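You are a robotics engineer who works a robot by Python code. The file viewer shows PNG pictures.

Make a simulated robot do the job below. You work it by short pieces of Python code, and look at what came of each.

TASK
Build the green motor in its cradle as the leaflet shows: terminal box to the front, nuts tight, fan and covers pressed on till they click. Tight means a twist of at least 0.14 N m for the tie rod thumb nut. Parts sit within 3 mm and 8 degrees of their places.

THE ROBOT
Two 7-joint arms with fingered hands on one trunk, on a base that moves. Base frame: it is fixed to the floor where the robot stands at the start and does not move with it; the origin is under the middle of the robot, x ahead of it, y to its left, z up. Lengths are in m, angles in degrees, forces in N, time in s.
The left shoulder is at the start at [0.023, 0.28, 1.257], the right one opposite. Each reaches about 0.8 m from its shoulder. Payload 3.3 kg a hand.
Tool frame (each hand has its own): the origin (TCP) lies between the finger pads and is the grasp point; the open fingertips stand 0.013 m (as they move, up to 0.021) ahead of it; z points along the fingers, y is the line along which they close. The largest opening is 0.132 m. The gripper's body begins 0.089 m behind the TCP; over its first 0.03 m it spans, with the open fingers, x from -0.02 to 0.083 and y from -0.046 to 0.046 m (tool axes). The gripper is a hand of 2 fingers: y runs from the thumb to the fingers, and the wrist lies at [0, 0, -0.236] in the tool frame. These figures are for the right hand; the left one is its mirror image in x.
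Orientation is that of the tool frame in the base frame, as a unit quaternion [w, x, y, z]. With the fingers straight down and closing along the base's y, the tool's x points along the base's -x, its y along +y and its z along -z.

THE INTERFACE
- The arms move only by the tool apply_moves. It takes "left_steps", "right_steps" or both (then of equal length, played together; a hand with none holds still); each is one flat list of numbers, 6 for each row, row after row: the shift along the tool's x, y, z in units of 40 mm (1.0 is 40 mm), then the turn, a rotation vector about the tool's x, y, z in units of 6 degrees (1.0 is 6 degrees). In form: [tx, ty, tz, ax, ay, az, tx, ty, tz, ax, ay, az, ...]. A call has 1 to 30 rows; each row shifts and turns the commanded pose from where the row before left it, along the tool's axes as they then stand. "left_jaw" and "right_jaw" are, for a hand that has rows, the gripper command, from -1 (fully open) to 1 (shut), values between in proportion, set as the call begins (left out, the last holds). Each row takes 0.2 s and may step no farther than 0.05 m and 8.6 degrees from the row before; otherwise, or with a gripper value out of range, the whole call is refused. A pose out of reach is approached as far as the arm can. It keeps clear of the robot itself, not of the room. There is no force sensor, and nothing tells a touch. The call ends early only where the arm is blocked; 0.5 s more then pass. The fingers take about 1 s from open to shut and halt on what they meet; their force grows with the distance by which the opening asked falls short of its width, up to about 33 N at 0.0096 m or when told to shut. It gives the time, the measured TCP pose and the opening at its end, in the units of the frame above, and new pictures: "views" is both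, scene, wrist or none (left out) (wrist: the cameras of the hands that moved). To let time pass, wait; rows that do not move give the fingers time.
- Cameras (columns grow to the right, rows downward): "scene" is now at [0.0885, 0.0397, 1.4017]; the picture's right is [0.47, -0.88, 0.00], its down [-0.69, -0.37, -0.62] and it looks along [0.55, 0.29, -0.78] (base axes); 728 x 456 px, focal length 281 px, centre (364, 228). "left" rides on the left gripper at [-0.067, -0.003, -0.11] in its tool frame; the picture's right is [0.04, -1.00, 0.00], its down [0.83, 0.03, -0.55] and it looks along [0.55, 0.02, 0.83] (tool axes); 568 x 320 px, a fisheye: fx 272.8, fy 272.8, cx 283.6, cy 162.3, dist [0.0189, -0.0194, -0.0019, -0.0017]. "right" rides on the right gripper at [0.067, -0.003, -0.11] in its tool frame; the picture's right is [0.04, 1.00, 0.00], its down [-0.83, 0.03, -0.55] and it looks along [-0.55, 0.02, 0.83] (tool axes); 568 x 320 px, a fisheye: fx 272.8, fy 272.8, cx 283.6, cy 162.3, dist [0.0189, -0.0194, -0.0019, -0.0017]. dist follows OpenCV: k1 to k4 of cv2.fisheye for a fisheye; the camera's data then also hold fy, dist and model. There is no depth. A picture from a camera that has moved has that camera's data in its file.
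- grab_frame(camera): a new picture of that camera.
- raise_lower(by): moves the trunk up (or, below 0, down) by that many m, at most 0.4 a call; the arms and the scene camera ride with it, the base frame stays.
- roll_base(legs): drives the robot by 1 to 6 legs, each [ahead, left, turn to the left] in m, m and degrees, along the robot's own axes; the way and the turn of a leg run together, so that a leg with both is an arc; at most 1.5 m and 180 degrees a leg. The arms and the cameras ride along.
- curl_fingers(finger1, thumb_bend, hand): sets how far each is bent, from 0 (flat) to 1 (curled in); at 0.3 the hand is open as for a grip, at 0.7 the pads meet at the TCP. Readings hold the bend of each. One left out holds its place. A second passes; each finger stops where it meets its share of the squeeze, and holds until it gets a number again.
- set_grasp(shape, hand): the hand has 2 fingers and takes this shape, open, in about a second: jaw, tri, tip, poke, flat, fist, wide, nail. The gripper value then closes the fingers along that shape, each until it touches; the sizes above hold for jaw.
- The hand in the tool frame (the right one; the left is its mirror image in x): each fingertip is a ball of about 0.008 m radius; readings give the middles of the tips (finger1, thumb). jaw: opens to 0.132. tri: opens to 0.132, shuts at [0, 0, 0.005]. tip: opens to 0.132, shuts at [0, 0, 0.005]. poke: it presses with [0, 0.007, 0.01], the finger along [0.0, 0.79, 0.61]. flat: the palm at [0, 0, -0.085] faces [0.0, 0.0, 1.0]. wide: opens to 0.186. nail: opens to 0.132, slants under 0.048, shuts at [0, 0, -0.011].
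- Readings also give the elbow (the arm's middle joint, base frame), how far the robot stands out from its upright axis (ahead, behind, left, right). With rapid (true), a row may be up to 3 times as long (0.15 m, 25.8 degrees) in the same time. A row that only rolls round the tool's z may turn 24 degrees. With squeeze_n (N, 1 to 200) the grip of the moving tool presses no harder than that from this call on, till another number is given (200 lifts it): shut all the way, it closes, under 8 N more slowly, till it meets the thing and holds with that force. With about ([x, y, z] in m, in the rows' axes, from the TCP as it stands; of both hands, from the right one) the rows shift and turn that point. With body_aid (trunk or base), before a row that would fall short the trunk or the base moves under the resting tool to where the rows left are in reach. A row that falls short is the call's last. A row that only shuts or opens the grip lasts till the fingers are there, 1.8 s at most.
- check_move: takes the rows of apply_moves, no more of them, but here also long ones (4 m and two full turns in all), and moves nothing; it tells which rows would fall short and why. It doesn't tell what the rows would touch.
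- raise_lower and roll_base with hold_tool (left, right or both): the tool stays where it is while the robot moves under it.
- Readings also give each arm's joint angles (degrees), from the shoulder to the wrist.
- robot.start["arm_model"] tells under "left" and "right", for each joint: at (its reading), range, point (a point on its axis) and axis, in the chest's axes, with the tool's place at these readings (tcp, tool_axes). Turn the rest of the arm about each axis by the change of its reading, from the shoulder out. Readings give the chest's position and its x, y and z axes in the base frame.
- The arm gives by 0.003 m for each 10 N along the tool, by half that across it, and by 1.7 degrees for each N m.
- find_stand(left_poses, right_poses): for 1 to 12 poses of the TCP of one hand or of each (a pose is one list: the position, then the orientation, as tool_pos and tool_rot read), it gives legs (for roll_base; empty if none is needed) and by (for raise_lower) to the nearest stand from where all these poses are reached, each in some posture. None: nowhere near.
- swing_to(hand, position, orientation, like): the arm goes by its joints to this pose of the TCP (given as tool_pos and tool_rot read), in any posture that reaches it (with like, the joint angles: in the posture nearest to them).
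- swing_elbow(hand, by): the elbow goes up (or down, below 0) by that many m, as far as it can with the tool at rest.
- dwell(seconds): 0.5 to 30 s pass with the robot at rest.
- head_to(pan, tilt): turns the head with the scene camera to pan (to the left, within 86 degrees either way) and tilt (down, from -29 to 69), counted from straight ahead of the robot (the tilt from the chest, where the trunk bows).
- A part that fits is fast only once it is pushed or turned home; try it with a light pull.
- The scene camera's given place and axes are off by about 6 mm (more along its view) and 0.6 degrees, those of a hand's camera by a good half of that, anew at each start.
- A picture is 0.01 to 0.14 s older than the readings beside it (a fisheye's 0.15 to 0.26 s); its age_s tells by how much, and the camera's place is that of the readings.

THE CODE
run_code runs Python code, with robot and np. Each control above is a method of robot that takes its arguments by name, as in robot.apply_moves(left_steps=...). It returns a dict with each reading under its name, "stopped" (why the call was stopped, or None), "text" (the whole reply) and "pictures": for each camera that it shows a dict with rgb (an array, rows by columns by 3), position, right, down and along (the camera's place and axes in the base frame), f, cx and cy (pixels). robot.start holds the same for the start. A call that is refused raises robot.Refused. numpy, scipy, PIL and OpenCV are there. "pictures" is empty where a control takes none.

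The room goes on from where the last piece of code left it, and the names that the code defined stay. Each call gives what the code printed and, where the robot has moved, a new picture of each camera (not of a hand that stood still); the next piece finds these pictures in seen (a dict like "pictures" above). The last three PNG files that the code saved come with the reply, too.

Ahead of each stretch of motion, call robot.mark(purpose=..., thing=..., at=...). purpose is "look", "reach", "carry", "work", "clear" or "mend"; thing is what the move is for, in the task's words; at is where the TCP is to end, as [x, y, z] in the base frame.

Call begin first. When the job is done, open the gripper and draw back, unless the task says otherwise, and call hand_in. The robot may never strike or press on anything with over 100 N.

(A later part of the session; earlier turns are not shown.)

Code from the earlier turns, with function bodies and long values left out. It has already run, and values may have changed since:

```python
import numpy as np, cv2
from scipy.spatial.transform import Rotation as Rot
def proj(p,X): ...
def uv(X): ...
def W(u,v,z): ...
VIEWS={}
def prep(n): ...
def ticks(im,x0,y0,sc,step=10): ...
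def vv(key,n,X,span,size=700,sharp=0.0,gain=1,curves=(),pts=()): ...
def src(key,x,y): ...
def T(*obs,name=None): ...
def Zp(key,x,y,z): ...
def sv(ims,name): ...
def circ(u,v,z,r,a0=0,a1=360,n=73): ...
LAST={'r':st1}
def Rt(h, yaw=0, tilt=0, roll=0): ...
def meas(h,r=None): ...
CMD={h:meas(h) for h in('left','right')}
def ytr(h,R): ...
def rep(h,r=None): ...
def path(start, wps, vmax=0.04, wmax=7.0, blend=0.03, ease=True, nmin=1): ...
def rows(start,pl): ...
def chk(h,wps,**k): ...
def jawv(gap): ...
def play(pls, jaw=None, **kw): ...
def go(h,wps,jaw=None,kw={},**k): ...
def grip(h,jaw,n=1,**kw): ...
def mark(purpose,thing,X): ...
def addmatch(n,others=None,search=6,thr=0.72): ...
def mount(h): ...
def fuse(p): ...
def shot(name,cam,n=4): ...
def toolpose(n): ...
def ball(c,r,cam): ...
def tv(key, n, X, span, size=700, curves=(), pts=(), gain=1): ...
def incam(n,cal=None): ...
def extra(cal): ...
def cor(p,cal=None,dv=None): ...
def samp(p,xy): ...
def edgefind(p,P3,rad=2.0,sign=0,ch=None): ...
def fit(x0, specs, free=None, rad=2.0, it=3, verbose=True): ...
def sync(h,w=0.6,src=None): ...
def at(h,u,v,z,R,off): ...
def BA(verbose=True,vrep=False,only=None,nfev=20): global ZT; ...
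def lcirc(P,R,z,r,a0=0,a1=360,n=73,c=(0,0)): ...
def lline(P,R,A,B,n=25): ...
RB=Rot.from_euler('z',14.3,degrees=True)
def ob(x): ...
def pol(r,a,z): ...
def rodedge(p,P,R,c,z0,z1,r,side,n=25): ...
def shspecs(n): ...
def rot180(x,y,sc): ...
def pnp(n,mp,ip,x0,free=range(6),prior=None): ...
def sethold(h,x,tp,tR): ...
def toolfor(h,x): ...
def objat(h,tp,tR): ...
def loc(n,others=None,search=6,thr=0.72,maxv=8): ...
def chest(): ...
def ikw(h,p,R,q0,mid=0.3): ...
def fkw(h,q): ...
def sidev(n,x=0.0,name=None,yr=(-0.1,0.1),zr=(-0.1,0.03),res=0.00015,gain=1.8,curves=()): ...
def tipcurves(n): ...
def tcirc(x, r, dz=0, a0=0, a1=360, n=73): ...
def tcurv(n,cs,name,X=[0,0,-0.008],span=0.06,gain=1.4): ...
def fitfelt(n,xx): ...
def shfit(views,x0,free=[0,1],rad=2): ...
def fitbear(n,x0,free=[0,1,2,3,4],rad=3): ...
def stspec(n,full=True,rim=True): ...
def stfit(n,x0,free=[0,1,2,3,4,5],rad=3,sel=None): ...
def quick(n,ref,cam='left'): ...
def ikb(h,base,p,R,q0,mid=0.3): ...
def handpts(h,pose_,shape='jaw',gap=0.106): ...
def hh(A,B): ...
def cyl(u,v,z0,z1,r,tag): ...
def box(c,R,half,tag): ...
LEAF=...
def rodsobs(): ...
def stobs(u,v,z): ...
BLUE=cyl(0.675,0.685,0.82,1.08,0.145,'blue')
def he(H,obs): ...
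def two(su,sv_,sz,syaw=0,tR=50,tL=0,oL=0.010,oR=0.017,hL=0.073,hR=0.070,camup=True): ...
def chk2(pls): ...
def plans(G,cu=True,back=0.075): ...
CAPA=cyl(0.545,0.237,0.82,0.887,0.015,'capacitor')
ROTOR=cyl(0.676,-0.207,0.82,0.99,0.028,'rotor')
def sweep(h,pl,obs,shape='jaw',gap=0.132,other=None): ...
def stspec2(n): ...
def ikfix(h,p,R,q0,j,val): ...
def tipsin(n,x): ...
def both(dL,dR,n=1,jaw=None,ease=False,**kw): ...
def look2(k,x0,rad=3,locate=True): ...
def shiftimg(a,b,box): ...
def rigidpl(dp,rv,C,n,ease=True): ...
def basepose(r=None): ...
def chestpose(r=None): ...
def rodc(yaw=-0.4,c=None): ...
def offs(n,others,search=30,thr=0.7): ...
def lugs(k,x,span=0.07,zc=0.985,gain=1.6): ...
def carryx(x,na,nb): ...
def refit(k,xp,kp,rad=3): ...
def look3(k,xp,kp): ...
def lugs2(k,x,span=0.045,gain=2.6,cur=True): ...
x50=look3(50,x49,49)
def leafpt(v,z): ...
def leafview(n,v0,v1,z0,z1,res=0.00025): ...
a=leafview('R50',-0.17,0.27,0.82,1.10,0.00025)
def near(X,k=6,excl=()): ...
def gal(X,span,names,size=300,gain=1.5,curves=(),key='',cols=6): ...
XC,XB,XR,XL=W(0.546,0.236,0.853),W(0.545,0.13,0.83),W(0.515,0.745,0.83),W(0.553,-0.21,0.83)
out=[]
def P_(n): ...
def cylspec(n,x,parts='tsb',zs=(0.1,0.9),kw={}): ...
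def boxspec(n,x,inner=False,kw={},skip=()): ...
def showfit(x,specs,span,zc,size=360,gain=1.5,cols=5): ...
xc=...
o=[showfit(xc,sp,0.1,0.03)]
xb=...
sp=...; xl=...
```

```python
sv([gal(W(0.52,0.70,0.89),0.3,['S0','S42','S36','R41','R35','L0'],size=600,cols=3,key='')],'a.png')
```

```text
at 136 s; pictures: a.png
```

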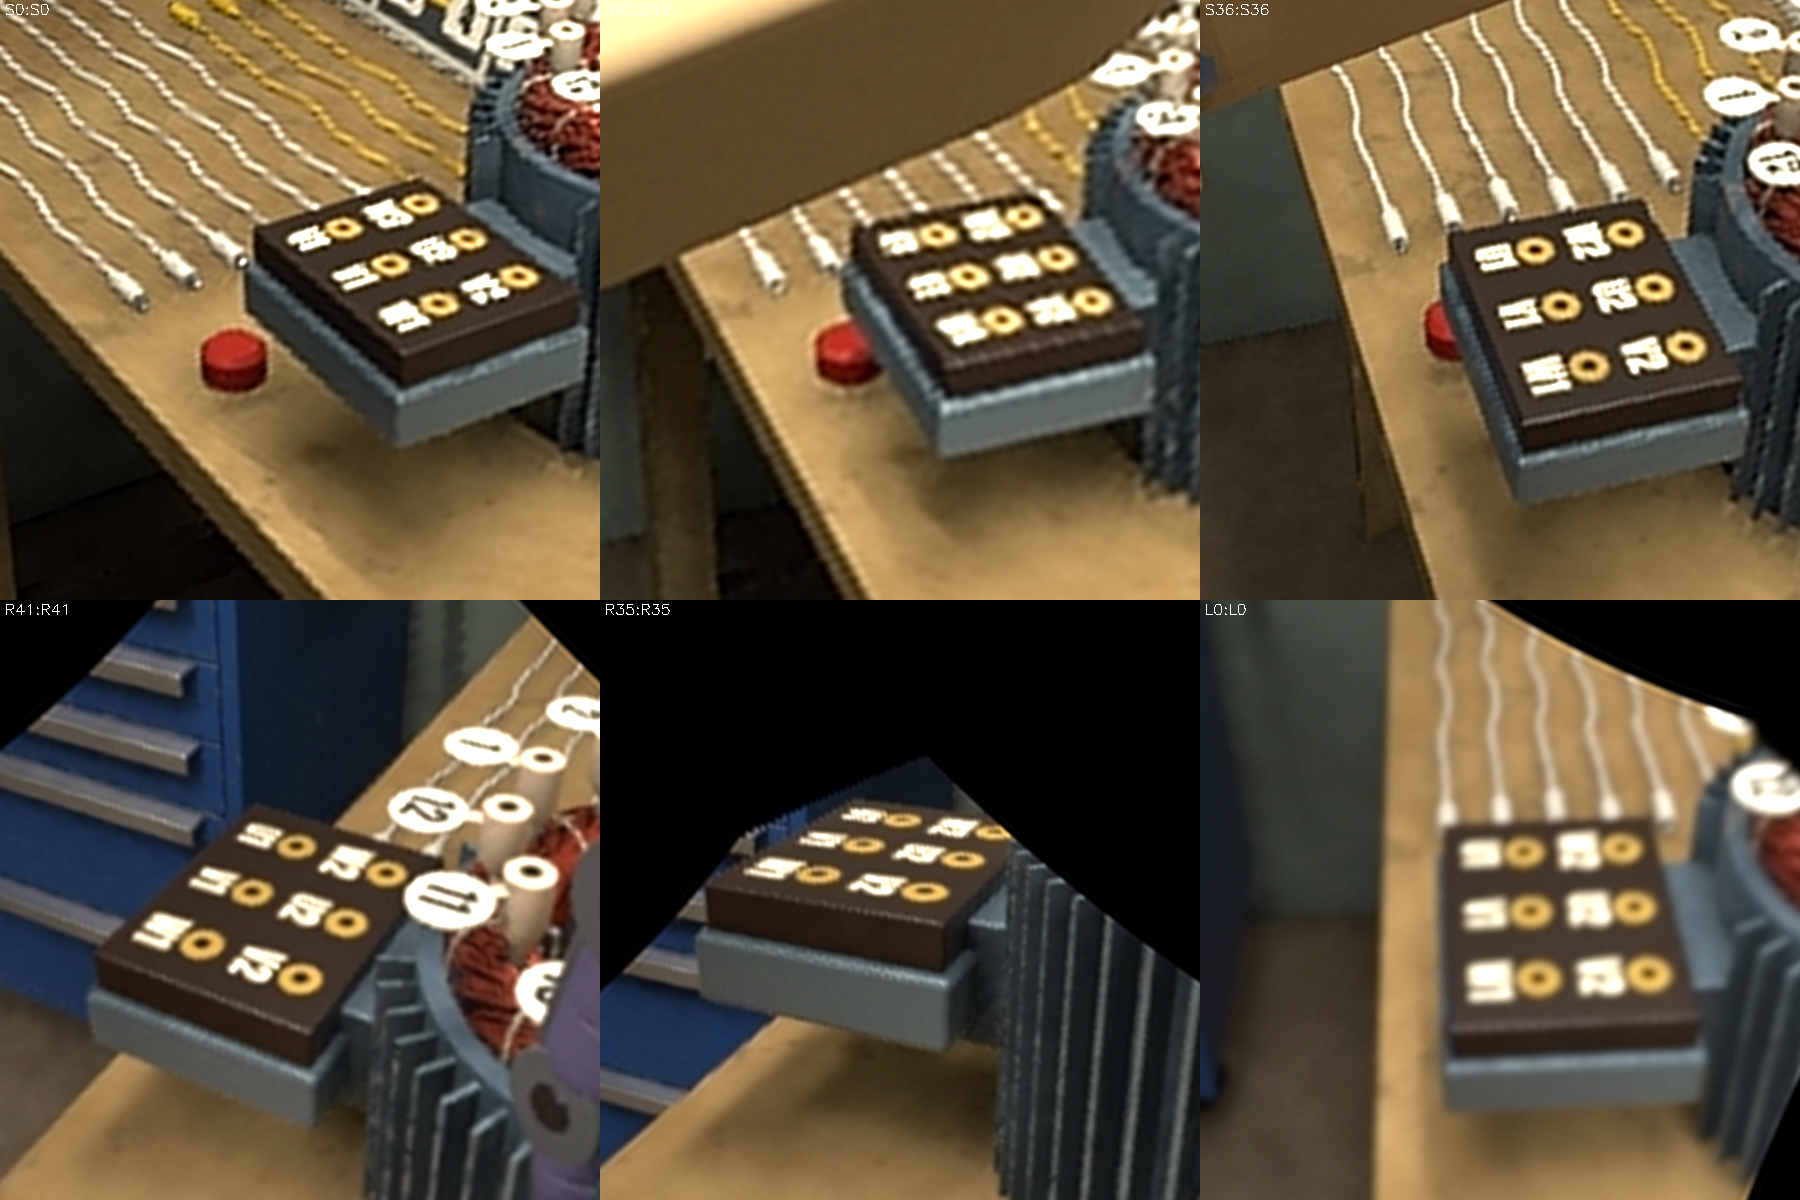

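```python
print('top front right',T(('S0',400,356),('S36',322,418),('R41',96,350),('R35',106,284),('L0',252,422)))
print('top front left',T(('S0',254,224),('S36',250,228),('R41',258,202),('L0',243,226)))
print('bottom front right',T(('S0',400,447),('S36',318,502),('R41',90,430),('R35',101,398),('L0',246,508)))
print('bottom back right',T(('R41',312,527),('R35',346,448),('L0',500,502)))
print('plug1',T(('S0',145,303),('S36',202,245),('S42',180,288)))
print('plug2',T(('S0',196,281),('S42',236,266)))
xr=np.array([0.515,0.745,0.82,0,0,0,0.017,0.018])
print(Zp('S0',234,346,0.838),Zp('S0',234,392,0.82))
for rad in(4,2):
    sp=cylspec('S0',xr,'tsb',kw=dict(ch=[1,-1,0]))+cylspec('S42',xr,'l',kw=dict(ch=[1,-1,0])); xr=fit(xr,sp[:4],free=[0,1,6,7],rad=rad,it=5)
sp=cylspec('S0',xr,'tsbn')+cylspec('S42',xr,'tsb')+cylspec('S36',xr,'tsb')
sv([showfit(xr,sp,0.08,0.01,size=500,cols=3)],'a.png')
```

```text
top front right (array([0.4939, 0.5765, 0.9379]), array([-0.5, -0.3,  0.3,  0.4, -0. , -0.5,  0. , -0.5,  0.9, -0.3]))
top front left (array([0.4951, 0.702 , 0.9394]), array([ 0.3,  0.4,  0. ,  0.7, -0.4,  0.2, -1.3, -0.3]))
bottom front right (array([0.4903, 0.5701, 0.8934]), array([-0.5,  0. , -0. ,  0.2,  1.7,  0.3, -1.5, -0.7,  0.3, -0.2]))
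bottom back right (array([0.5955, 0.5686, 0.8936]), array([ 0.3,  0.2, -0.3,  0.4, -0.5,  0.1]))
plug1 (array([0.4975, 0.8286, 0.8255]), array([ 0.2,  0.2,  0.1,  0. , -0.2, -0.2]))
plug2 (array([0.5317, 0.8313, 0.829 ]), array([-0.2, -0.2,  0.1,  0.2]))
[0.5094 0.7494 0.838 ] [0.5007 0.735  0.82  ]
fit [0.5192 0.7683 0.82   0.     0.     0.     0.0164 0.0029] n [36, 30, 20, 20] mad [0.11, 0.11, 0.19, 0.01]
fit [0.5194 0.7685 0.82   0.     0.     0.     0.0165 0.0029] n [36, 30, 20, 20] mad [0.16, 0.08, 0.21, 0.06]
at 136 s; pictures: a.png
```

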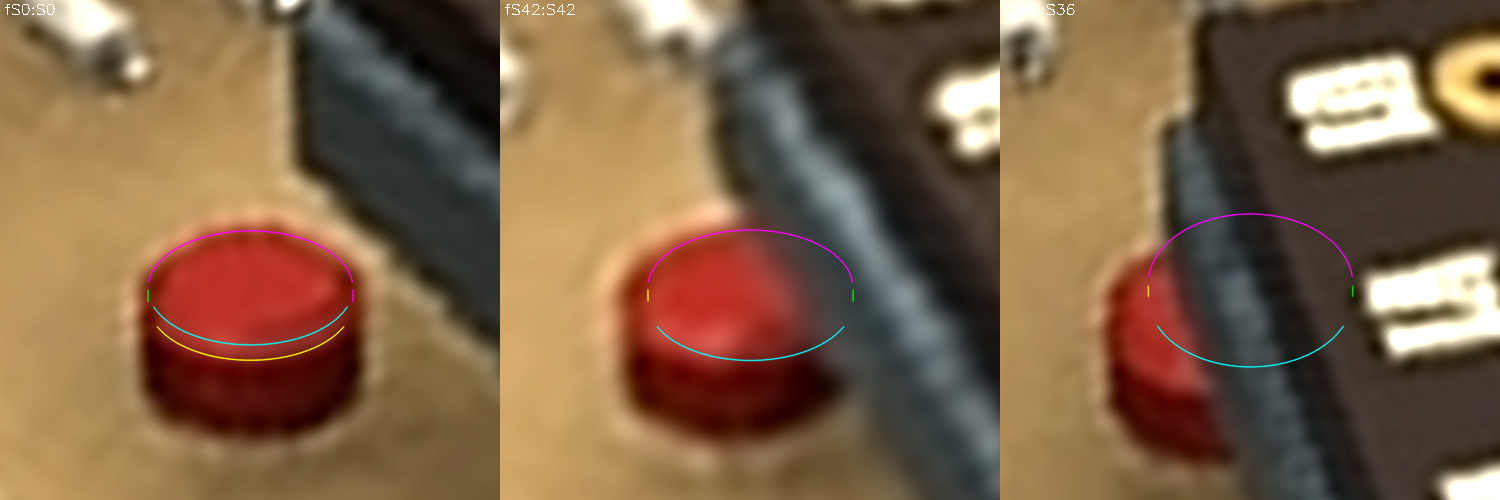

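```python
xr=np.array([0.5092,0.7495,0.82,0,0,0,0.0172,0.020])
sp=cylspec('S0',xr,'tsb'); xr=fit(xr,sp,free=[0,1,6,7],rad=1.2,it=5)
sp=cylspec('S0',xr,'tsbn')+cylspec('S42',xr,'tsb')+cylspec('S36',xr,'tsb')
sv([showfit(xr,sp,0.08,0.01,size=500,cols=3)],'a.png')
print({h:[j['range'] for j in robot.start['arm_model'][h]['joints']] if 'joints' in robot.start['arm_model'][h] else robot.start['arm_model'][h] for h in('left','right')})
```

```text
fit [0.5092 0.7499 0.82   0.     0.     0.     0.0176 0.016 ] n [36, 30, 20, 20] mad [0.17, 0.06, 0.05, 0.03]
{'left': {'at': [-14.99, 146.51, 17.16, 107.53, -59.95, 47.17, -131.75], 'range': [[-66.0, 170.0], [-23.0, 147.0], [-147.0, 147.0], [2.0, 144.0], [-84.0, 84.0], [-115.0, 115.0], [-172.0, 172.0]], 'point': [[0.016, 0.2118, 0.0013], [0.016, 0.2779, 0.0014], [0.0346, 0.3259, 0.072], [0.1054, 0.4312, 0.2341], [0.2889, 0.3647, 0.1905], [0.3285, 0.3994, 0.1432], [0.3295, 0.3995, 0.0882]], 'axis': [[0.0, -1.0, -0.0019], [0.9668, 0.0005, -0.2556], [-0.2131, -0.5503, -0.8073], [0.1505, 0.7979, -0.5837], [-0.494, -0.4507, -0.7435], [-0.6659, 0.746, -0.0098], [-0.0179, -0.0028, 0.9998]], 'slides': [False, False, False, False, False, False, False], 'tcp': [0.3327, 0.4, -0.0931], 'tool_axes': [[-0.9998, 0.0, -0.0179], [0.0, 1.0, 0.0028], [0.0179, 0.0028, -0.9998]]}, 'right': {'at': [130.13, -11.95, -104.32, 78.06, -75.67, 42.24, 90.48], 'range': [[-66.0, 170.0], [-23.0, 147.0], [-147.0, 147.0], [2.0, 144.0], [-84.0, 84.0], [-115.0, 115.0], [-172.0, 172.0]], 'point': [[0.016, -0.2165, 0.0005], [0.016, -0.2826, 0.0004], [0.0812, -0.2646, 0.0557], [0.2335, -0.1958, 0.1758], [0.286, -0.0034, 0.1598], [0.3345, -0.0029, 0.1083], [0.3354, -0.0028, 0.0533]], 'axis': [[0.0, -1.0, -0.0019], [0.6469, 0.0014, -0.7625], [0.746, 0.2059, 0.6333], [-0.6659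, 0.2407, 0.7061], [0.7284, 0.0053, 0.6851], [-0.0086, 1.0, 0.0015], [0.0175, 0.0016, -0.9998]], 'slides': [False, False, False, False, False, False, False], 'tcp': [0.3386, -0.0025, -0.128], 'tool_axes': [[-0.9998, -0.0002, -0.0175], [-0.0002, 1.0, 0.0016], [0.0175, 0.0016, -0.9998]]}}
at 136 s; pictures: a.png
```

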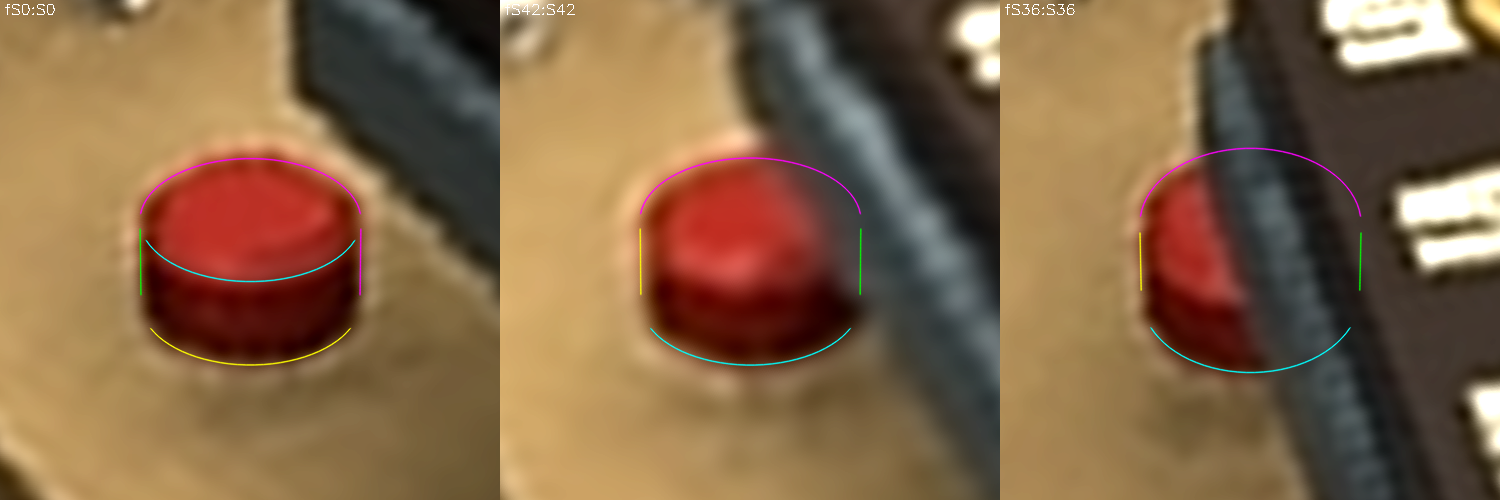

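```python
BOARD=box(W(0.543,0.639,0.9165),RB,np.array([0.053,0.069,0.0235]),'board')
PLUGS=box(W(0.58,0.93,0.825),RB,np.array([0.095,0.105,0.008]),'plugs')
for yaw in(0,-30,-45,-60,-90):
    for tilt in(0,15,25):
        R=Rt('left',yaw,tilt); p=at('left',0.5092,0.75,0.832,R,[0,0,0.0055])
        print(yaw,tilt,he(handpts('left',(p,R),'jaw',0.06),[BOARD,BLUE,PLUGS])[:2],[ (np.round(o[0]),round(o[1],4),np.round(o[2],2)) for o in [ikb('left',(0.285,0.05,0,1.256),p,R,[90,40,-100,70,-60,30,-100])]])
```

```text
0 0 [(np.float64(-14.7), 'board', 'prox'), (np.float64(-6.9), 'blue', 'wrist')] [(array([ 60.,  80., -88.,  51., -65.,  13., -27.]), np.float64(0.0), array([0.38, 0.61, 1.22]))]
0 15 [(np.float64(-13.2), 'board', 'prox'), (np.float64(14.5), 'blue', 'distal')] [(array([ 37.,  95., -83.,  72., -30.,  20., -11.]), np.float64(0.0), array([0.32, 0.62, 1.26]))]
0 25 [(np.float64(-2.3), 'board', 'prox'), (np.float64(14.5), 'blue', 'distal')] [(array([ 26.,  98., -90.,  76.,  -0.,  22.,  -0.]), np.float64(0.0), array([0.31, 0.62, 1.27]))]
-30 0 [(np.float64(-6.9), 'blue', 'wrist'), (np.float64(-6.6), 'board', 'prox')] [(array([ 60.,  80., -88.,  51., -65.,  13., -57.]), np.float64(0.0), array([0.38, 0.61, 1.22]))]
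-30 15 [(np.float64(9.5), 'board', 'prox'), (np.float64(23.0), 'blue', 'distal')] [(array([ 41.,  87., -80.,  53., -46.,  33., -53.]), np.float64(0.0), array([0.34, 0.62, 1.23]))]
-30 25 [(np.float64(17.4), 'board', 'PIP'), (np.float64(23.0), 'blue', 'distal')] [(array([ 26.,  89., -82.,  52., -17.,  47., -38.]), np.float64(0.0), array([0.33, 0.62, 1.23]))]
-45 0 [(np.float64(-6.9), 'blue', 'wrist'), (np.float64(3.2), 'board', 'palm')] [(array([ 60.,  80., -88.,  51., -64.,  14., -71.]), np.float64(0.0), array([0.38, 0.61, 1.22]))]
-45 15 [(np.float64(12.9), 'blue', 'DIP'), (np.float64(20.0), 'board', 'PIP')] [(array([ 57.,  78., -97.,  36., -55.,  42., -77.]), np.float64(0.0), array([0.38, 0.61, 1.21]))]
-45 25 [(np.float64(13.1), 'blue', 'distal'), (np.float64(28.3), 'board', 'PIP')] [(array([  49.,   77., -105.,   29.,  -31.,   64.,  -63.]), np.float64(0.0), array([0.37, 0.61, 1.19]))]
-60 0 [(np.float64(-8.6), 'blue', 'PIP'), (np.float64(8.1), 'board', 'palm')] [(array([ 61.,  80., -89.,  51., -64.,  14., -86.]), np.float64(0.0), array([0.38, 0.61, 1.22]))]
-60 15 [(np.float64(1.1), 'blue', 'DIP'), (np.float64(31.5), 'board', 'PIP')] [(array([  65.,   71., -120.,   26.,  -49.,   57.,  -86.]), np.float64(0.0), array([0.41, 0.6 , 1.19]))]
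-60 25 [(np.float64(3.7), 'blue', 'distal'), (np.float64(35.9), 'plugs', 'DIP')] [(array([  42.,   68., -116.,   11.,   -0.,   80.,  -48.]), np.float64(0.0036), array([0.39, 0.59, 1.15]))]
-90 0 [(np.float64(-28.5), 'blue', 'PIP'), (np.float64(20.1), 'board', 'palm')] [(array([  63.,   80.,  -93.,   51.,  -63.,   14., -115.]), np.float64(0.0), array([0.38, 0.61, 1.22]))]
-90 15 [(np.float64(-21.6), 'blue', 'PIP'), (np.float64(42.4), 'board', 'PIP')] [(array([  63.,   63., -141.,   16.,  -28.,   74.,  -93.]), np.float64(0.0001), array([0.43, 0.58, 1.17]))]
-90 25 [(np.float64(-16.6), 'blue', 'PIP'), (np.float64(51.3), 'board', 'PIP')] [(array([  46.,   65., -129.,    8.,   -1.,   87.,  -71.]), np.float64(0.0332), array([0.4 , 0.58, 1.14]))]
at 136 s; pictures: none, as the robot has not moved
```

```python
SC=np.array([0.5672,-0.0112])
CUP=SC+[0.0412,-0.0686]
KL={'cap':(0.5428,0.23,0.865,-59,0),'cup':(*CUP,0.99,-59,0),'cupT':(*CUP,0.945,-59,12),'blk':(0.538,0.129,0.83,-12,0),'tray':(SC[0]-0.078,SC[1],0.93,0,0),'trayT':(SC[0]-0.078,SC[1],0.93,0,20),'red':(0.509,0.75,0.835,-45,12),'fan':(0.6636,0.456,0.845,-90,0),'rod0':(SC[0]+0.07,SC[1],1.0,-90,0),'rod240':(SC[0]-0.035,SC[1]-0.06,1.0,-60,0)}
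KR={'lid':(0.548,-0.207,0.835,44,0),'tray':(SC[0]-0.078,SC[1],0.94,0,15),'rotor':(0.676,-0.207,0.98,45,0),'ctr':(*SC,1.10,45,0),'b2':(0.755,-0.205,0.82,45,0),'shield':(0.65,-0.36,0.835,45,0),'cover':(0.515,-0.335,0.85,45,0),'rod120':(SC[0]-0.035,SC[1]+0.06,1.0,60,0)}
for v0 in(0.04,0.075):
    print('v0',v0)
    for h,K,q0 in(('left',KL,[90,20,-100,70,-60,30,-100]),('right',KR,[90,20,-100,70,-60,30,100])):
        for k,(u,v,z,yaw,t) in K.items():
            o=ikb(h,(0.285,v0,0,1.256),W(u,v,z),Rt(h,yaw,t),q0); print(' ',h[0],k,np.round(o[0]),round(o[1],4),np.round(o[2],2))
def pz(h,u,v,z,yaw,t):
    q=Rt(h,yaw,t).as_quat(); return [float(a) for a in np.r_[W(u,v,z),q[3],q[:3]]]
r=robot.find_stand(left_poses=[pz('left',*k) for k in KL.values()],right_poses=[pz('right',*k) for k in KR.values()]); print(r['text'])
```

```text
v0 0.04
  l cap [  92.   22. -117.  127.  -68.  -15.   43.] 0.0 [0.59 0.41 1.25]
  l cup [101. -23. -94.  67. -84.  14.  32.] 0.0545 [0.56 0.18 1.3 ]
  l cupT [ 90. -23. -92.  70. -78.  -7.  33.] 0.0052 [0.57 0.18 1.25]
  l blk [  85.    1. -115.  110.  -68.  -14.   95.] 0.0 [0.6  0.3  1.21]
  l tray [ 91. -23. -95.  97. -84.  -1. 120.] 0.0059 [0.57 0.18 1.26]
  l trayT [  96.  -23. -100.  113.  -84.  -14.  136.] 0.0513 [0.57 0.18 1.28]
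  l red [  61.   76. -103.   32.  -56.   41.  -77.] 0.0 [0.39 0.6  1.2 ]
  l fan [  83.   54. -105.   88.  -69.   -4.  -57.] 0.0 [0.5  0.54 1.22]
  l rod0 [ 107.  -23. -102.   63.  -80.   21.   -4.] 0.0017 [0.56 0.18 1.32]
  l rod240 [101. -23. -88.  85. -84.   9.  49.] 0.0364 [0.56 0.18 1.31]
  r lid [  84.   37. -114.  125.  -69.  -21.   41.] 0.0 [ 0.56 -0.39  1.21]
  r tray [ 112.  -23. -107.  133.  -72.   -9.  154.] 0.0 [ 0.55 -0.1   1.34]
  r rotor [ 113.   30. -118.  104.  -70.   14.   27.] 0.0 [ 0.56 -0.37  1.34]
  r ctr [ 134.    1. -103.  110.  -63.   36.   68.] 0.0 [ 0.53 -0.22  1.45]
  r b2 [  81.   17. -107.   55.  -68.    3.   -5.] 0.0 [ 0.59 -0.3   1.2 ]
  r shield [  81.   55. -104.   93.  -68.   -7.   -8.] 0.0 [ 0.5  -0.46  1.22]
  r cover [  77.   70. -103.  130.  -72.  -21.   12.] 0.0 [ 0.43 -0.5   1.22]
  r rod120 [ 119.  -14. -104.  107.  -62.   20.   63.] 0.0 [ 0.56 -0.14  1.38]
v0 0.075
  l cap [  92.   14. -117.  124.  -67.  -13.   47.] 0.0 [0.6  0.4  1.25]
  l cup [ 98. -23. -90.  67. -84.   8.  31.] 0.0744 [0.57 0.22 1.29]
  l cupT [ 92. -23. -97.  70. -72.  -1.  34.] 0.0432 [0.57 0.22 1.26]
  l blk [  84.   -5. -114.  103.  -68.  -12.   96.] 0.0 [0.59 0.3  1.21]
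  l tray [ 88. -23. -93.  93. -84.  -3. 116.] 0.0285 [0.57 0.22 1.25]
  l trayT [ 93. -23. -98. 108. -84. -16. 130.] 0.068 [0.57 0.22 1.26]
  l red [ 47.  86. -82.  57. -53.  27. -68.] 0.0 [0.35 0.64 1.23]
  l fan [  84.   51. -106.   92.  -69.   -5.  -49.] 0.0 [0.51 0.56 1.23]
  l rod0 [104. -23. -97.  62. -83.  17.  -5.] 0.0305 [0.56 0.22 1.31]
  l rod240 [ 114.  -23. -100.   88.  -64.   21.   55.] 0.0615 [0.55 0.22 1.35]
  r lid [  82.   45. -112.  125.  -70.  -21.   33.] 0.0 [ 0.53 -0.39  1.21]
  r tray [ 115.  -21. -111.  141.  -67.  -12.  157.] 0.0 [ 0.55 -0.08  1.36]
  r rotor [ 113.   36. -118.  105.  -71.   14.   21.] 0.0 [ 0.55 -0.36  1.34]
  r ctr [ 134.    8. -103.  117.  -64.   35.   67.] 0.0 [ 0.53 -0.22  1.45]
  r b2 [  81.   21. -106.   56.  -68.    3.   -9.] 0.0 [ 0.59 -0.28  1.2 ]
  r shield [  80.   58. -102.   88.  -68.   -5.  -15.] 0.0 [ 0.48 -0.44  1.22]
  r cover [ 72.  77. -97. 126. -72. -18.   2.] 0.0 [ 0.4  -0.48  1.22]
  r rod120 [ 119.   -8. -104.  115.  -62.   18.   64.] 0.0 [ 0.56 -0.14  1.38]
legs: None
by: None
at 136 s; pictures: scene
```

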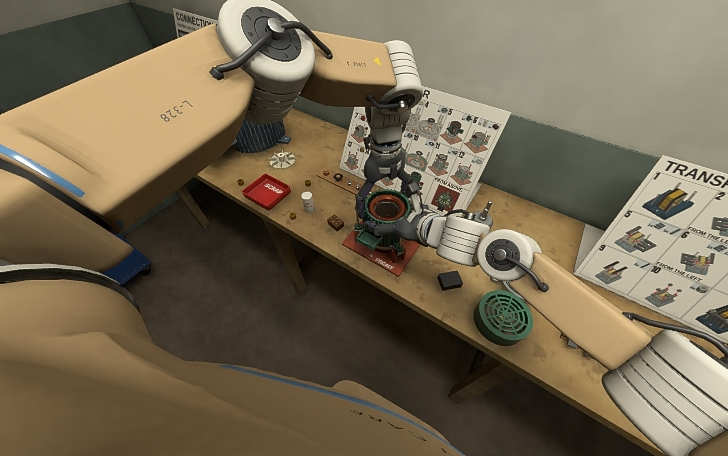

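```python
for h,n in(('left','L50'),('right','R50')):
    tp,tR=toolpose(n); print(h,uv(tp-CMD[h][0])); CMD[h]=(tp+[0,0,-0.001],tR)
STAT=cyl(*SC,0.86,0.96,0.057,'stator')
def motobs(): return [STAT]+rodsobs()+stobs(*SC,0.8717)
pL,RL=CMD['left']; pR,RR=CMD['right']
a={'left':[CMD['left']]*3+path(CMD['left'],[(pL+[0,0,0.065],RL)],vmax=0.025,ease=False),'right':[CMD['right']]*3+path(CMD['right'],[(pR+RR.apply([0,0,-0.07]),RR)],vmax=0.025,ease=False)}
wl=[(W(0.56,0.10,1.04),Rt('left',-95,0)),(W(0.53,0.23,0.99),Rt('left',-59,0))]
wr=[(W(0.50,-0.13,1.03),Rt('right',-100,-38)),(W(0.50,-0.21,1.03),Rt('right',-30,-12)),(W(0.52,-0.25,0.98),Rt('right',44.4,0))]
b={'left':path(a['left'][-1],wl,vmax=0.035,wmax=8),'right':path(a['right'][-1],wr,vmax=0.035,wmax=8.3)}
print({h:len(b[h]) for h in b})
for h in a: sweep(h,a[h][3:]+b[h],motobs()+[ROTOR,CAPA,LEAF],gap=0.13)
n=max(len(b[h]) for h in b); 
H=[handpts('left',p,'jaw',0.13) for p in a['left']+b['left']]
sweep('right',a['right']+b['right'],[ROTOR],gap=0.13,other=H)
chk2({h:a[h]+b[h] for h in a})
```

```text
left [0.0058 0.0059 0.0065]
right [0.0026 0.0013 0.0022]
{'left': 9, 'right': 23}
left clearance mm [('rod0', (5.0, 'DIP', 0)), ('stator', (8.1, 'distal', 0)), ('rod120', (9.3, 'middle', 0)), ('box', (29.9, 'distal', 0)), ('capacitor', (97.5, 'distal', 11))]
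right clearance mm [('stator', (10.7, 'distal', 0)), ('box', (14.1, 'distal', 0)), ('cup', (22.4, 'distal', 0)), ('rod240', (26.5, 'palm', 0)), ('rotor', (87.5, 'distal', 5))]
right clearance mm [('other hand', (13.5, '', 0)), ('rotor', (83.6, 'middle', 6))]
29 rows: right hand would fall short: row 18, 19, 21, 22, 23 (row 18: the arm would meet the robot's body; short by 0.003 m and 3.0 degrees; another posture of the arm reaches the last pose; with body_aid the robot looks for a place from which the rows are in reach)
left fingertips at the last pose, as now bent (base frame): [[0.413, 0.308, 0.981], [0.496, 0.393, 0.982]]
right fingertips at the last pose, as now bent (base frame): [[0.514, -0.084, 0.972], [0.616, -0.146, 0.974]]
at 136 s; pictures: scene
```

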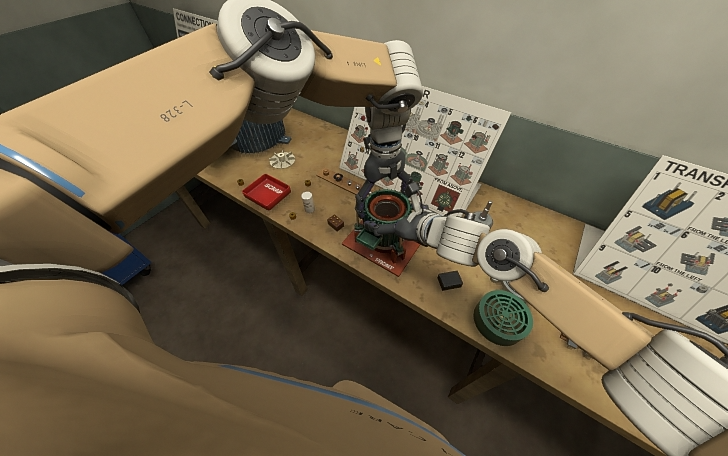

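```python
def tryr(wr,**k):
    b_=path(a['right'][-1],wr,vmax=0.04,wmax=8.3); pl=a['right'][3:]+b_
    r=robot.check_move(right_steps=rows(CMD['right'],pl[-30:] if len(pl)<=30 else [pl[i] for i in np.linspace(0,len(pl)-1,30).astype(int)])); print(len(b_),r['text'].split('\n')[0][:260]); return b_
tryr([(W(0.48,-0.16,1.05),Rt('right',-110,-30)),(W(0.48,-0.26,1.05),Rt('right',-60,0)),(W(0.50,-0.27,1.0),Rt('right',44.4,0))])
tryr([(W(0.48,-0.16,1.08),Rt('right',-100,-20)),(W(0.48,-0.30,1.08),Rt('right',-40,0)),(W(0.50,-0.27,1.0),Rt('right',44.4,0))])
tryr([(W(0.48,-0.20,1.04),Rt('right',-100,-30)),(W(0.48,-0.33,1.03),Rt('right',-30,-5)),(W(0.50,-0.30,1.0),Rt('right',44.4,0))])
tryr([(W(0.50,-0.13,1.06),Rt('right',-80,-25)),(W(0.52,-0.21,1.06),Rt('right',-20,0)),(W(0.52,-0.25,1.02),Rt('right',44.4,0))])
tryr([(W(0.50,-0.25,1.02),Rt('right',-45,-20)),(W(0.50,-0.27,1.0),Rt('right',44.4,0))])
print(ikw('right',W(0.5,-0.27,1.0),Rt('right',44.4,0),[84,37,-114,125,-69,-21,41]),ikw('right',W(0.5,-0.27,1.0),Rt('right',44.4,0),LAST['r']['right_joint angles'],mid=0))
```

```text
25 right hand would fall short: row 6, 7 (row 6: joint 5, 7 at its end (1 is at the shoulder); short by 0.014 m and 3.0 degrees; another posture of the arm reaches the last pose; with body_aid the robot looks for a place from which the rows are in reach)
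24 right hand would fall short: row 7, 8 (row 7: joint 5, 7 at its end (1 is at the shoulder); short by 0.021 m and 6.0 degrees; another posture of the arm reaches the last pose; with body_aid the robot looks for a place from which the rows are in reach)
23 right hand would fall short: row 7 (row 7: joint 5, 7 at its end (1 is at the shoulder); short by 0.023 m and 5.0 degrees; another posture of the arm reaches the last pose; with body_aid the robot looks for a place from which the rows are in reach)
23 right hand would fall short: row 12, 13, 14, 15, 16, 17 (row 12: the arm would meet the robot's body; short by 0.006 m and 5.0 degrees; another posture of the arm reaches the last pose; with body_aid the robot looks for a place from which the rows are in reach
23 every row is in reach
(array([ 105.,   -8., -116.,   73.,  -68.,   22.,   43.]), np.float64(0.0)) (array([ 110.,  -10., -124.,   76.,  -57.,   28.,   49.]), np.float64(0.0))
at 136 s; pictures: scene
```

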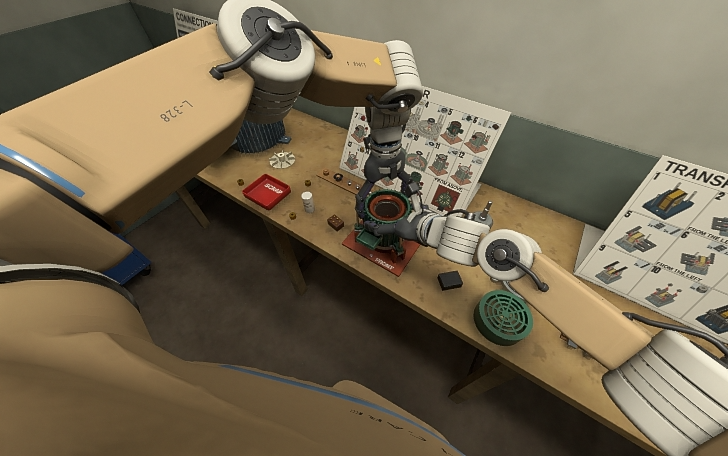

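```python
wr=[(W(0.50,-0.25,1.02),Rt('right',-45,-20)),(W(0.50,-0.27,1.0),Rt('right',44.4,0))]
b={'left':path(a['left'][-1],wl,vmax=0.025,wmax=8),'right':path(a['right'][-1],wr,vmax=0.04,wmax=8.3)}
sweep('right',a['right'][3:]+b['right'],motobs()+[ROTOR,LEAF],gap=0.13)
c=chk2({h:a[h][3:]+b[h] for h in a})
if 'every row' in c['text']:
    mark('clear','stator housing',a['left'][-1][0])
    r=play(a,{'left':-1,'right':-1})
    if not r['stopped']:
        mark('reach','capacitor',W(0.5428,0.2299,0.868))
        r=play(b,{'left':jawv(0.06)}); print(r['right_elbow'],r['left_elbow'])
```

```text
right clearance mm [('stator', (10.7, 'distal', 0)), ('box', (14.1, 'distal', 0)), ('cup', (22.4, 'distal', 0)), ('rod240', (26.5, 'palm', 0)), ('rotor', (68.3, 'DIP', 7))]
26 rows: every row is in reach
left fingertips at the last pose, as now bent (base frame): [[0.413, 0.308, 0.981], [0.496, 0.393, 0.982]]
right fingertips at the last pose, as now bent (base frame): [[0.5, -0.109, 0.992], [0.602, -0.17, 0.994]]
left t 139.5 stop None uvz [ 0.5731 -0.0005  1.0093] ytr [-118.36    2.45   -0.02] err mm [-1.2 -2.3 -5.8] deg [-0.41 -0.35 -0.3 ] gap 0.1319 tips [[0.0004, 0.0742, 0.0062], [0.0, -0.0747, 0.005]] q [104.2, 6.3, -127.9, 52.0, -67.7, 35.0, -76.4]
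right t 139.5 stop None uvz [ 0.5318 -0.0797  0.9832] ytr [-118.5   -54.08   -0.05] err mm [ 0.3 -0.4 -1.1] deg [-0.16 -0.08 -0.24] gap 0.1318 tips [[-0.0005, 0.0743, 0.0047], [0.0, -0.0752, 0.0058]] q [50.7, 2.2, -67.7, 82.3, -31.3, -37.8, 150.8]
left t 145.1 stop None uvz [0.527  0.2261 0.9875] ytr [-58.6   -0.24   0.28] err mm [-3.  -3.9 -2.5] deg [ 0.27 -0.24 -0.39] gap 0.0595 tips [[0.0003, 0.0384, 0.0062], [0.0001, -0.0398, 0.0051]] q [100.7, 33.4, -123.9, 49.1, -73.4, 24.3, -47.6]
right t 145.1 stop None uvz [ 0.4996 -0.2708  0.9988] ytr [44.52 -0.23  0.4 ] err mm [-0.4 -0.8 -1.2] deg [ 0.4   0.22 -0.12] gap 0.1318 tips [[-0.0005, 0.0743, 0.0047], [0.0, -0.0752, 0.0058]] q [108.7, -8.4, -121.0, 76.3, -61.3, 25.1, 47.4]
[0.5021, -0.3342, 1.3745] [0.2668, 0.2572, 1.3301]
at 145 s; pictures: scene, right, left
```

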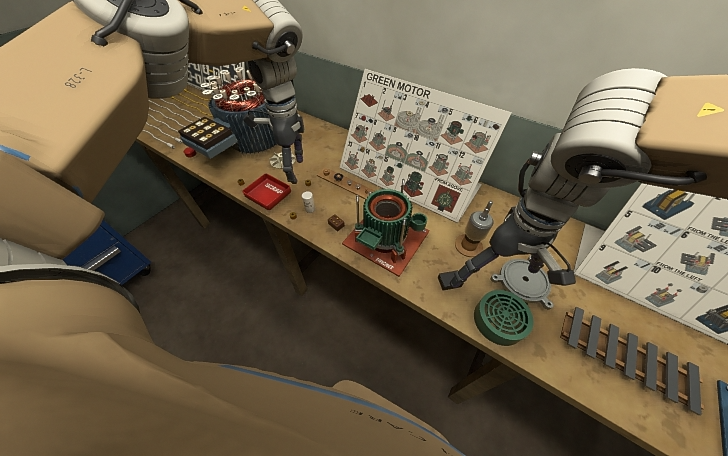

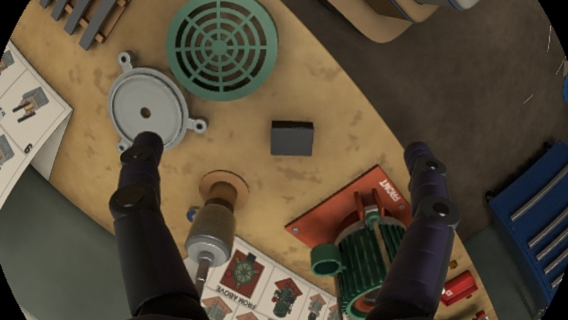

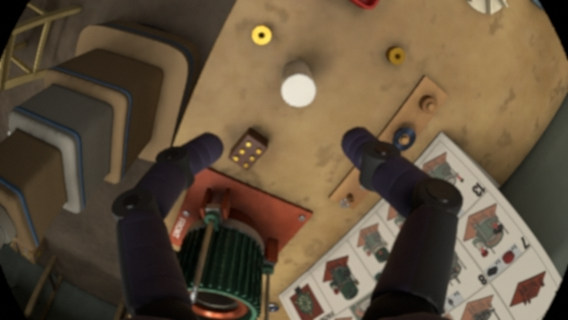

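```python
for n,c,k in(('L51','left',8),('R51','right',6),('S51','scene',6)): shot(n,c,k); loc(n)
xs=x50.copy(); xs[:6]=[*SC,0.8717,0,0,0]
def stcur(x):
    P,R=ob(x); return [lcirc(P,R,x[6],x[7]),lcirc(P,R,x[6],x[8]),lcirc(P,R,0.044,0.0175,c=(0.0412,-0.0686)),lcirc(P,R,0,0.052)]
sv([vv('s'+n,n,W(*SC,0.91),0.24,size=600,gain=1.7,curves=stcur(xs)) for n in('L51','R51','S51')],'a.png')
sv([vv('t'+n,n,W(*(SC+pol(0.055,a_,0)[:2]),0.872),0.1,size=600,gain=2.5) for n,a_ in(('L51',90),('R51',260),('S51',210))],'b.png')
```

```text
L51 matches [('S42', 206), ('S50', 188), ('S2', 167), ('S1', 166), ('S21', 157), ('S8', 153), ('S36', 143), ('S0', 143)]
S0 L51 80 0.64 | S1 L51 80 0.37 | S2 L51 80 0.40 | S8 L51 80 0.49 | S21 L51 80 0.40 | S36 L51 80 0.47 | S42 L51 80 0.81 | S50 L51 80 0.58 | 
L51 [ 1.4 -0.7  0.1] [-0.19 -0.06  0.11] | 
tool [0.5281 0.2271 0.9876] [-58.79  -0.04   0.27]
R51 matches [('S8', 185), ('S21', 181), ('S1', 181), ('R34', 181), ('S2', 177), ('S6', 175), ('R13', 173), ('R8', 170)]
S1 R51 80 0.38 | S2 R51 80 0.49 | S6 R51 80 0.33 | R8 R51 80 0.38 | S8 R51 80 0.35 | R13 R51 80 0.25 | S21 R51 80 0.34 | R34 R51 80 0.32 | 
R51 [ 0.3  0.1 -0.1] [0.08 0.1  0.11] | 
tool [ 0.499  -0.27    0.9989] [44.54 -0.32  0.18]
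S51 matches [('S50', 537), ('S42', 518), ('S0', 414), ('S8', 294), ('S21', 289), ('S2', 282), ('R21', 276), ('R8', 270)]
S0 S51 80 0.56 | S2 S51 80 0.46 | R8 S51 80 0.64 | S8 S51 80 0.41 | S21 S51 80 0.51 | R21 S51 80 0.34 | S42 S51 80 0.68 | S50 S51 80 0.39 | 
S51 [ 0.4  0.7 -0. ] [ 0.05 -0.04  0.01] |
at 145 s; pictures: a.png, b.png
```

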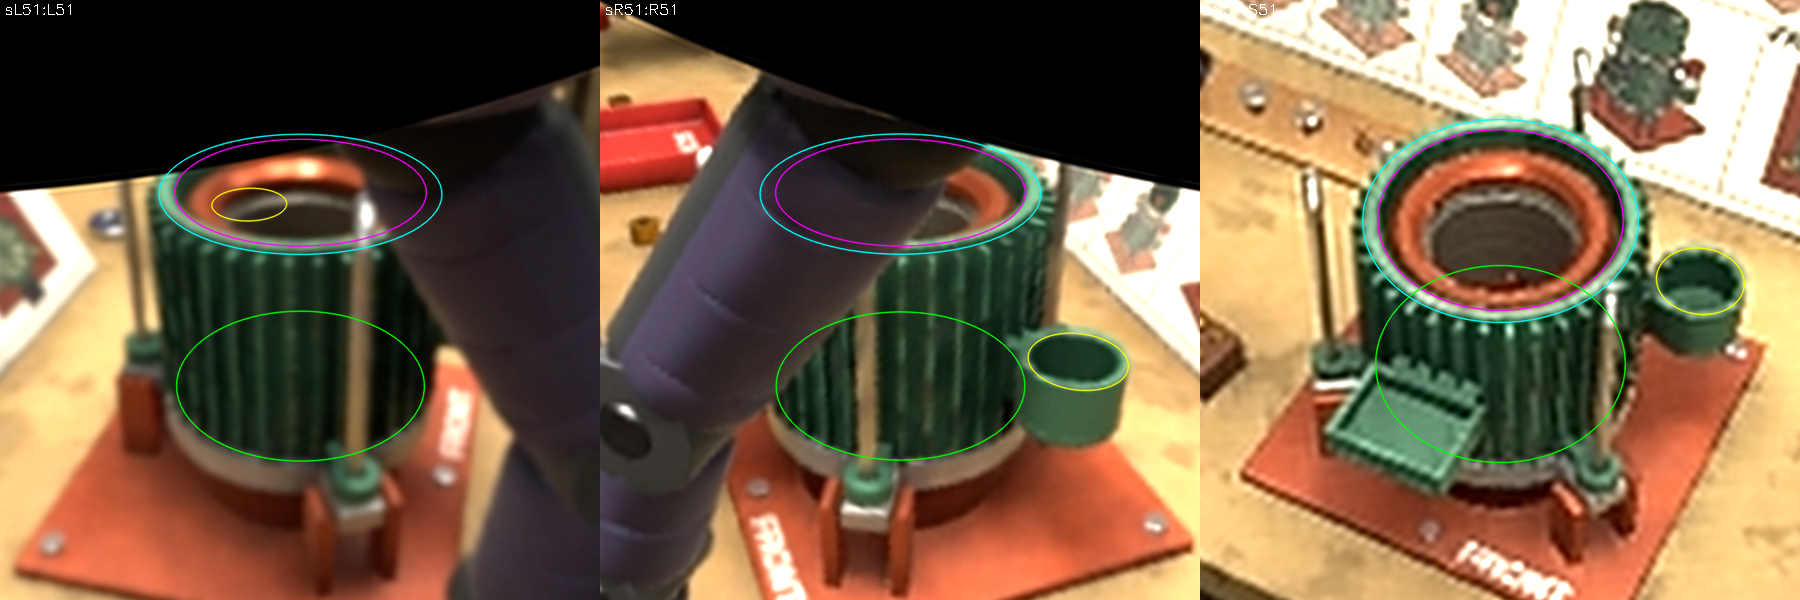

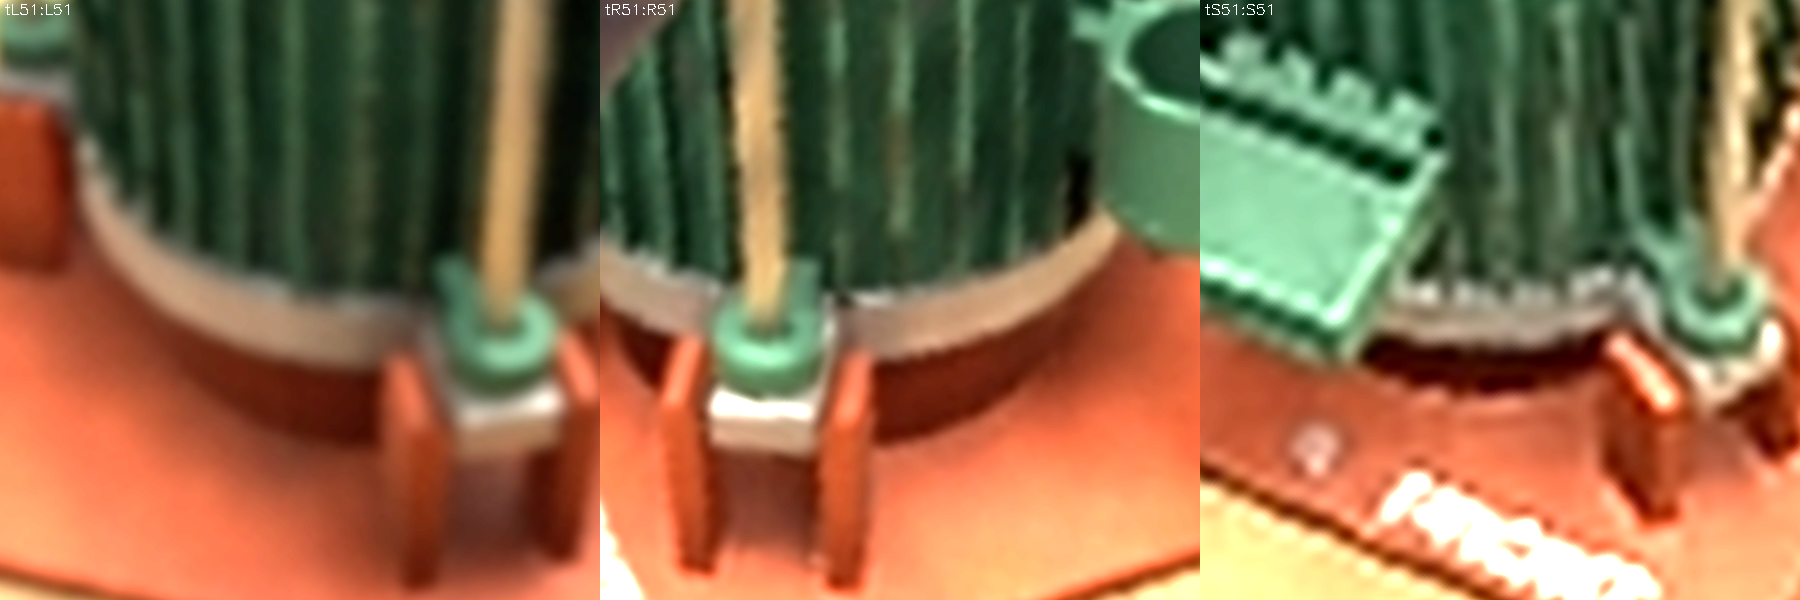

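```python
def legto(u,v,yaw):
    b0,B0=basepose(); hd=LAST['r']['robot x, y, heading'][2]; th=14.3+yaw-hd
    d=(B0*Rot.from_euler('z',th/2,degrees=True)).inv().apply(W(u,v,0)-b0)/np.sinc(np.radians(th)/2/np.pi)
    return [[float(d[0]),float(d[1]),float(th)]]
def resync(k=None):
    for h in('left','right'): CMD[h]=meas(h)
lg=legto(0.265,-0.045,0); print(lg)
r=robot.roll_base(legs=lg,hold_tool='both'); LAST['r']=r; print(r['stopped'],uv(basepose()[0]),r['robot x, y, heading'],r['chest position'])
for h in CMD: rep(h)
print(r['right_elbow'],r['left_elbow'])
```

```text
[[0.1884091223583014, 0.21035301100739376, -5.899999999999999]]
None [ 0.2421 -0.0664  0.    ] [0.251, -0.0045, 14.8] [0.2552, -0.0055, 1.3008]
left t 151.1 stop None uvz [0.5239 0.2293 0.988 ] ytr [-58.46  -0.3    0.13] err mm [-6.1 -0.7 -2. ] deg [ 0.12 -0.3  -0.54] gap 0.0595 tips [[0.0003, 0.0384, 0.0062], [0.0001, -0.0398, 0.0051]] q [100.8, 48.8, -105.6, 132.9, -80.1, -0.5, 24.0]
right t 151.1 stop None uvz [ 0.4965 -0.2696  0.9995] ytr [44.78 -0.23  0.4 ] err mm [-3.5  0.4 -0.5] deg [ 0.4   0.22 -0.38] gap 0.1318 tips [[-0.0005, 0.0743, 0.0047], [0.0, -0.0752, 0.0058]] q [113.8, 24.4, -118.5, 139.0, -62.6, 0.7, 65.5]
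[0.6177, -0.2984, 1.397] [0.3497, 0.5184, 1.3331]
at 151 s; pictures: scene, left
```

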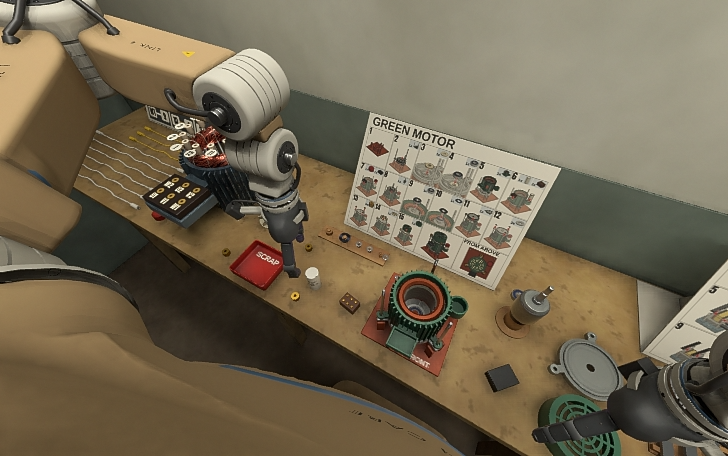

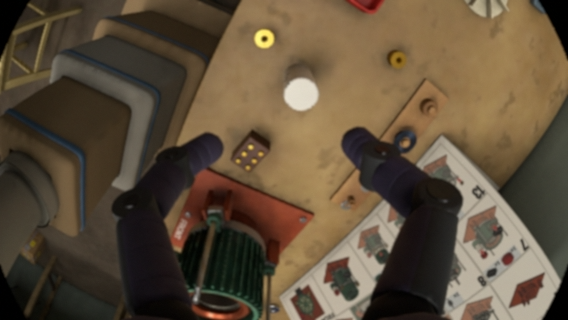

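```python
shot('S52','scene',8); loc('S52')
resync(); CMD['left']=(CMD['left'][0],Rt('left',-58.6,0)); CMD['right']=(CMD['right'][0],Rt('right',44.6,0))
R=Rt('left',-59,0); TIPJ=np.array([0,-0.0006,0.0055])
g=at('left',0.5428,0.2299,0.864,R,TIPJ)
mark('reach','capacitor',g)
wp=[(g+[0,0,0.045],R),(g+[0,0,0.004],R)]; pl=path(CMD['left'],wp,vmax=0.03)
c=chk2({'left':pl})
r=play({'left':pl})
shot('L53','left',8); loc('L53')
sp=cylspec('L53',xc,'tnsb'); sv([showfit(xc,sp,0.12,0.04,size=700,cols=1)],'a.png')
```

```text
S52 matches [('S21', 549), ('S8', 524), ('S2', 470), ('S50', 446), ('S1', 446), ('S6', 426), ('S42', 391), ('S51', 367)]
S1 S52 80 0.26 | S2 S52 80 0.28 | S6 S52 80 0.25 | S8 S52 80 0.26 | S21 S52 80 0.21 | S42 S52 80 0.55 | S50 S52 80 0.45 | S51 S52 80 0.42 | 
S52 [0.1 0.2 0. ] [ 0.   -0.02  0.  ] | 
6 rows: every row is in reach
left fingertips at the last pose, as now bent (base frame): [[0.443, 0.332, 0.867], [0.497, 0.387, 0.869]]
left t 153.5 stop None uvz [0.5436 0.2304 0.8743] ytr [-59.12  -0.57  -0.11] err mm [1.4 0.8 0.8] deg [-0.11 -0.57  0.12] gap 0.06 tips [[0.0003, 0.0384, 0.0062], [0.0001, -0.0398, 0.0051]] q [87.9, 43.2, -118.3, 114.7, -63.5, -13.8, 9.0]
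L53 matches [('S0', 139), ('L51', 122), ('S2', 107), ('S1', 107), ('S8', 106), ('S21', 104), ('S6', 100), ('S52', 88)]
S0 L53 80 0.59 | S1 L53 80 0.37 | S2 L53 80 0.41 | S6 L53 80 0.39 | S8 L53 80 0.43 | S21 L53 80 0.35 | L51 L53 80 0.32 | S52 L53 80 0.40 | 
L53 [-2.  -0.1 -0.8] [-0.12  0.16  0.13] | 
tool [0.5429 0.2299 0.8746] [-59.12  -0.4    0.1 ]
at 154 s; pictures: scene, left, a.png
```

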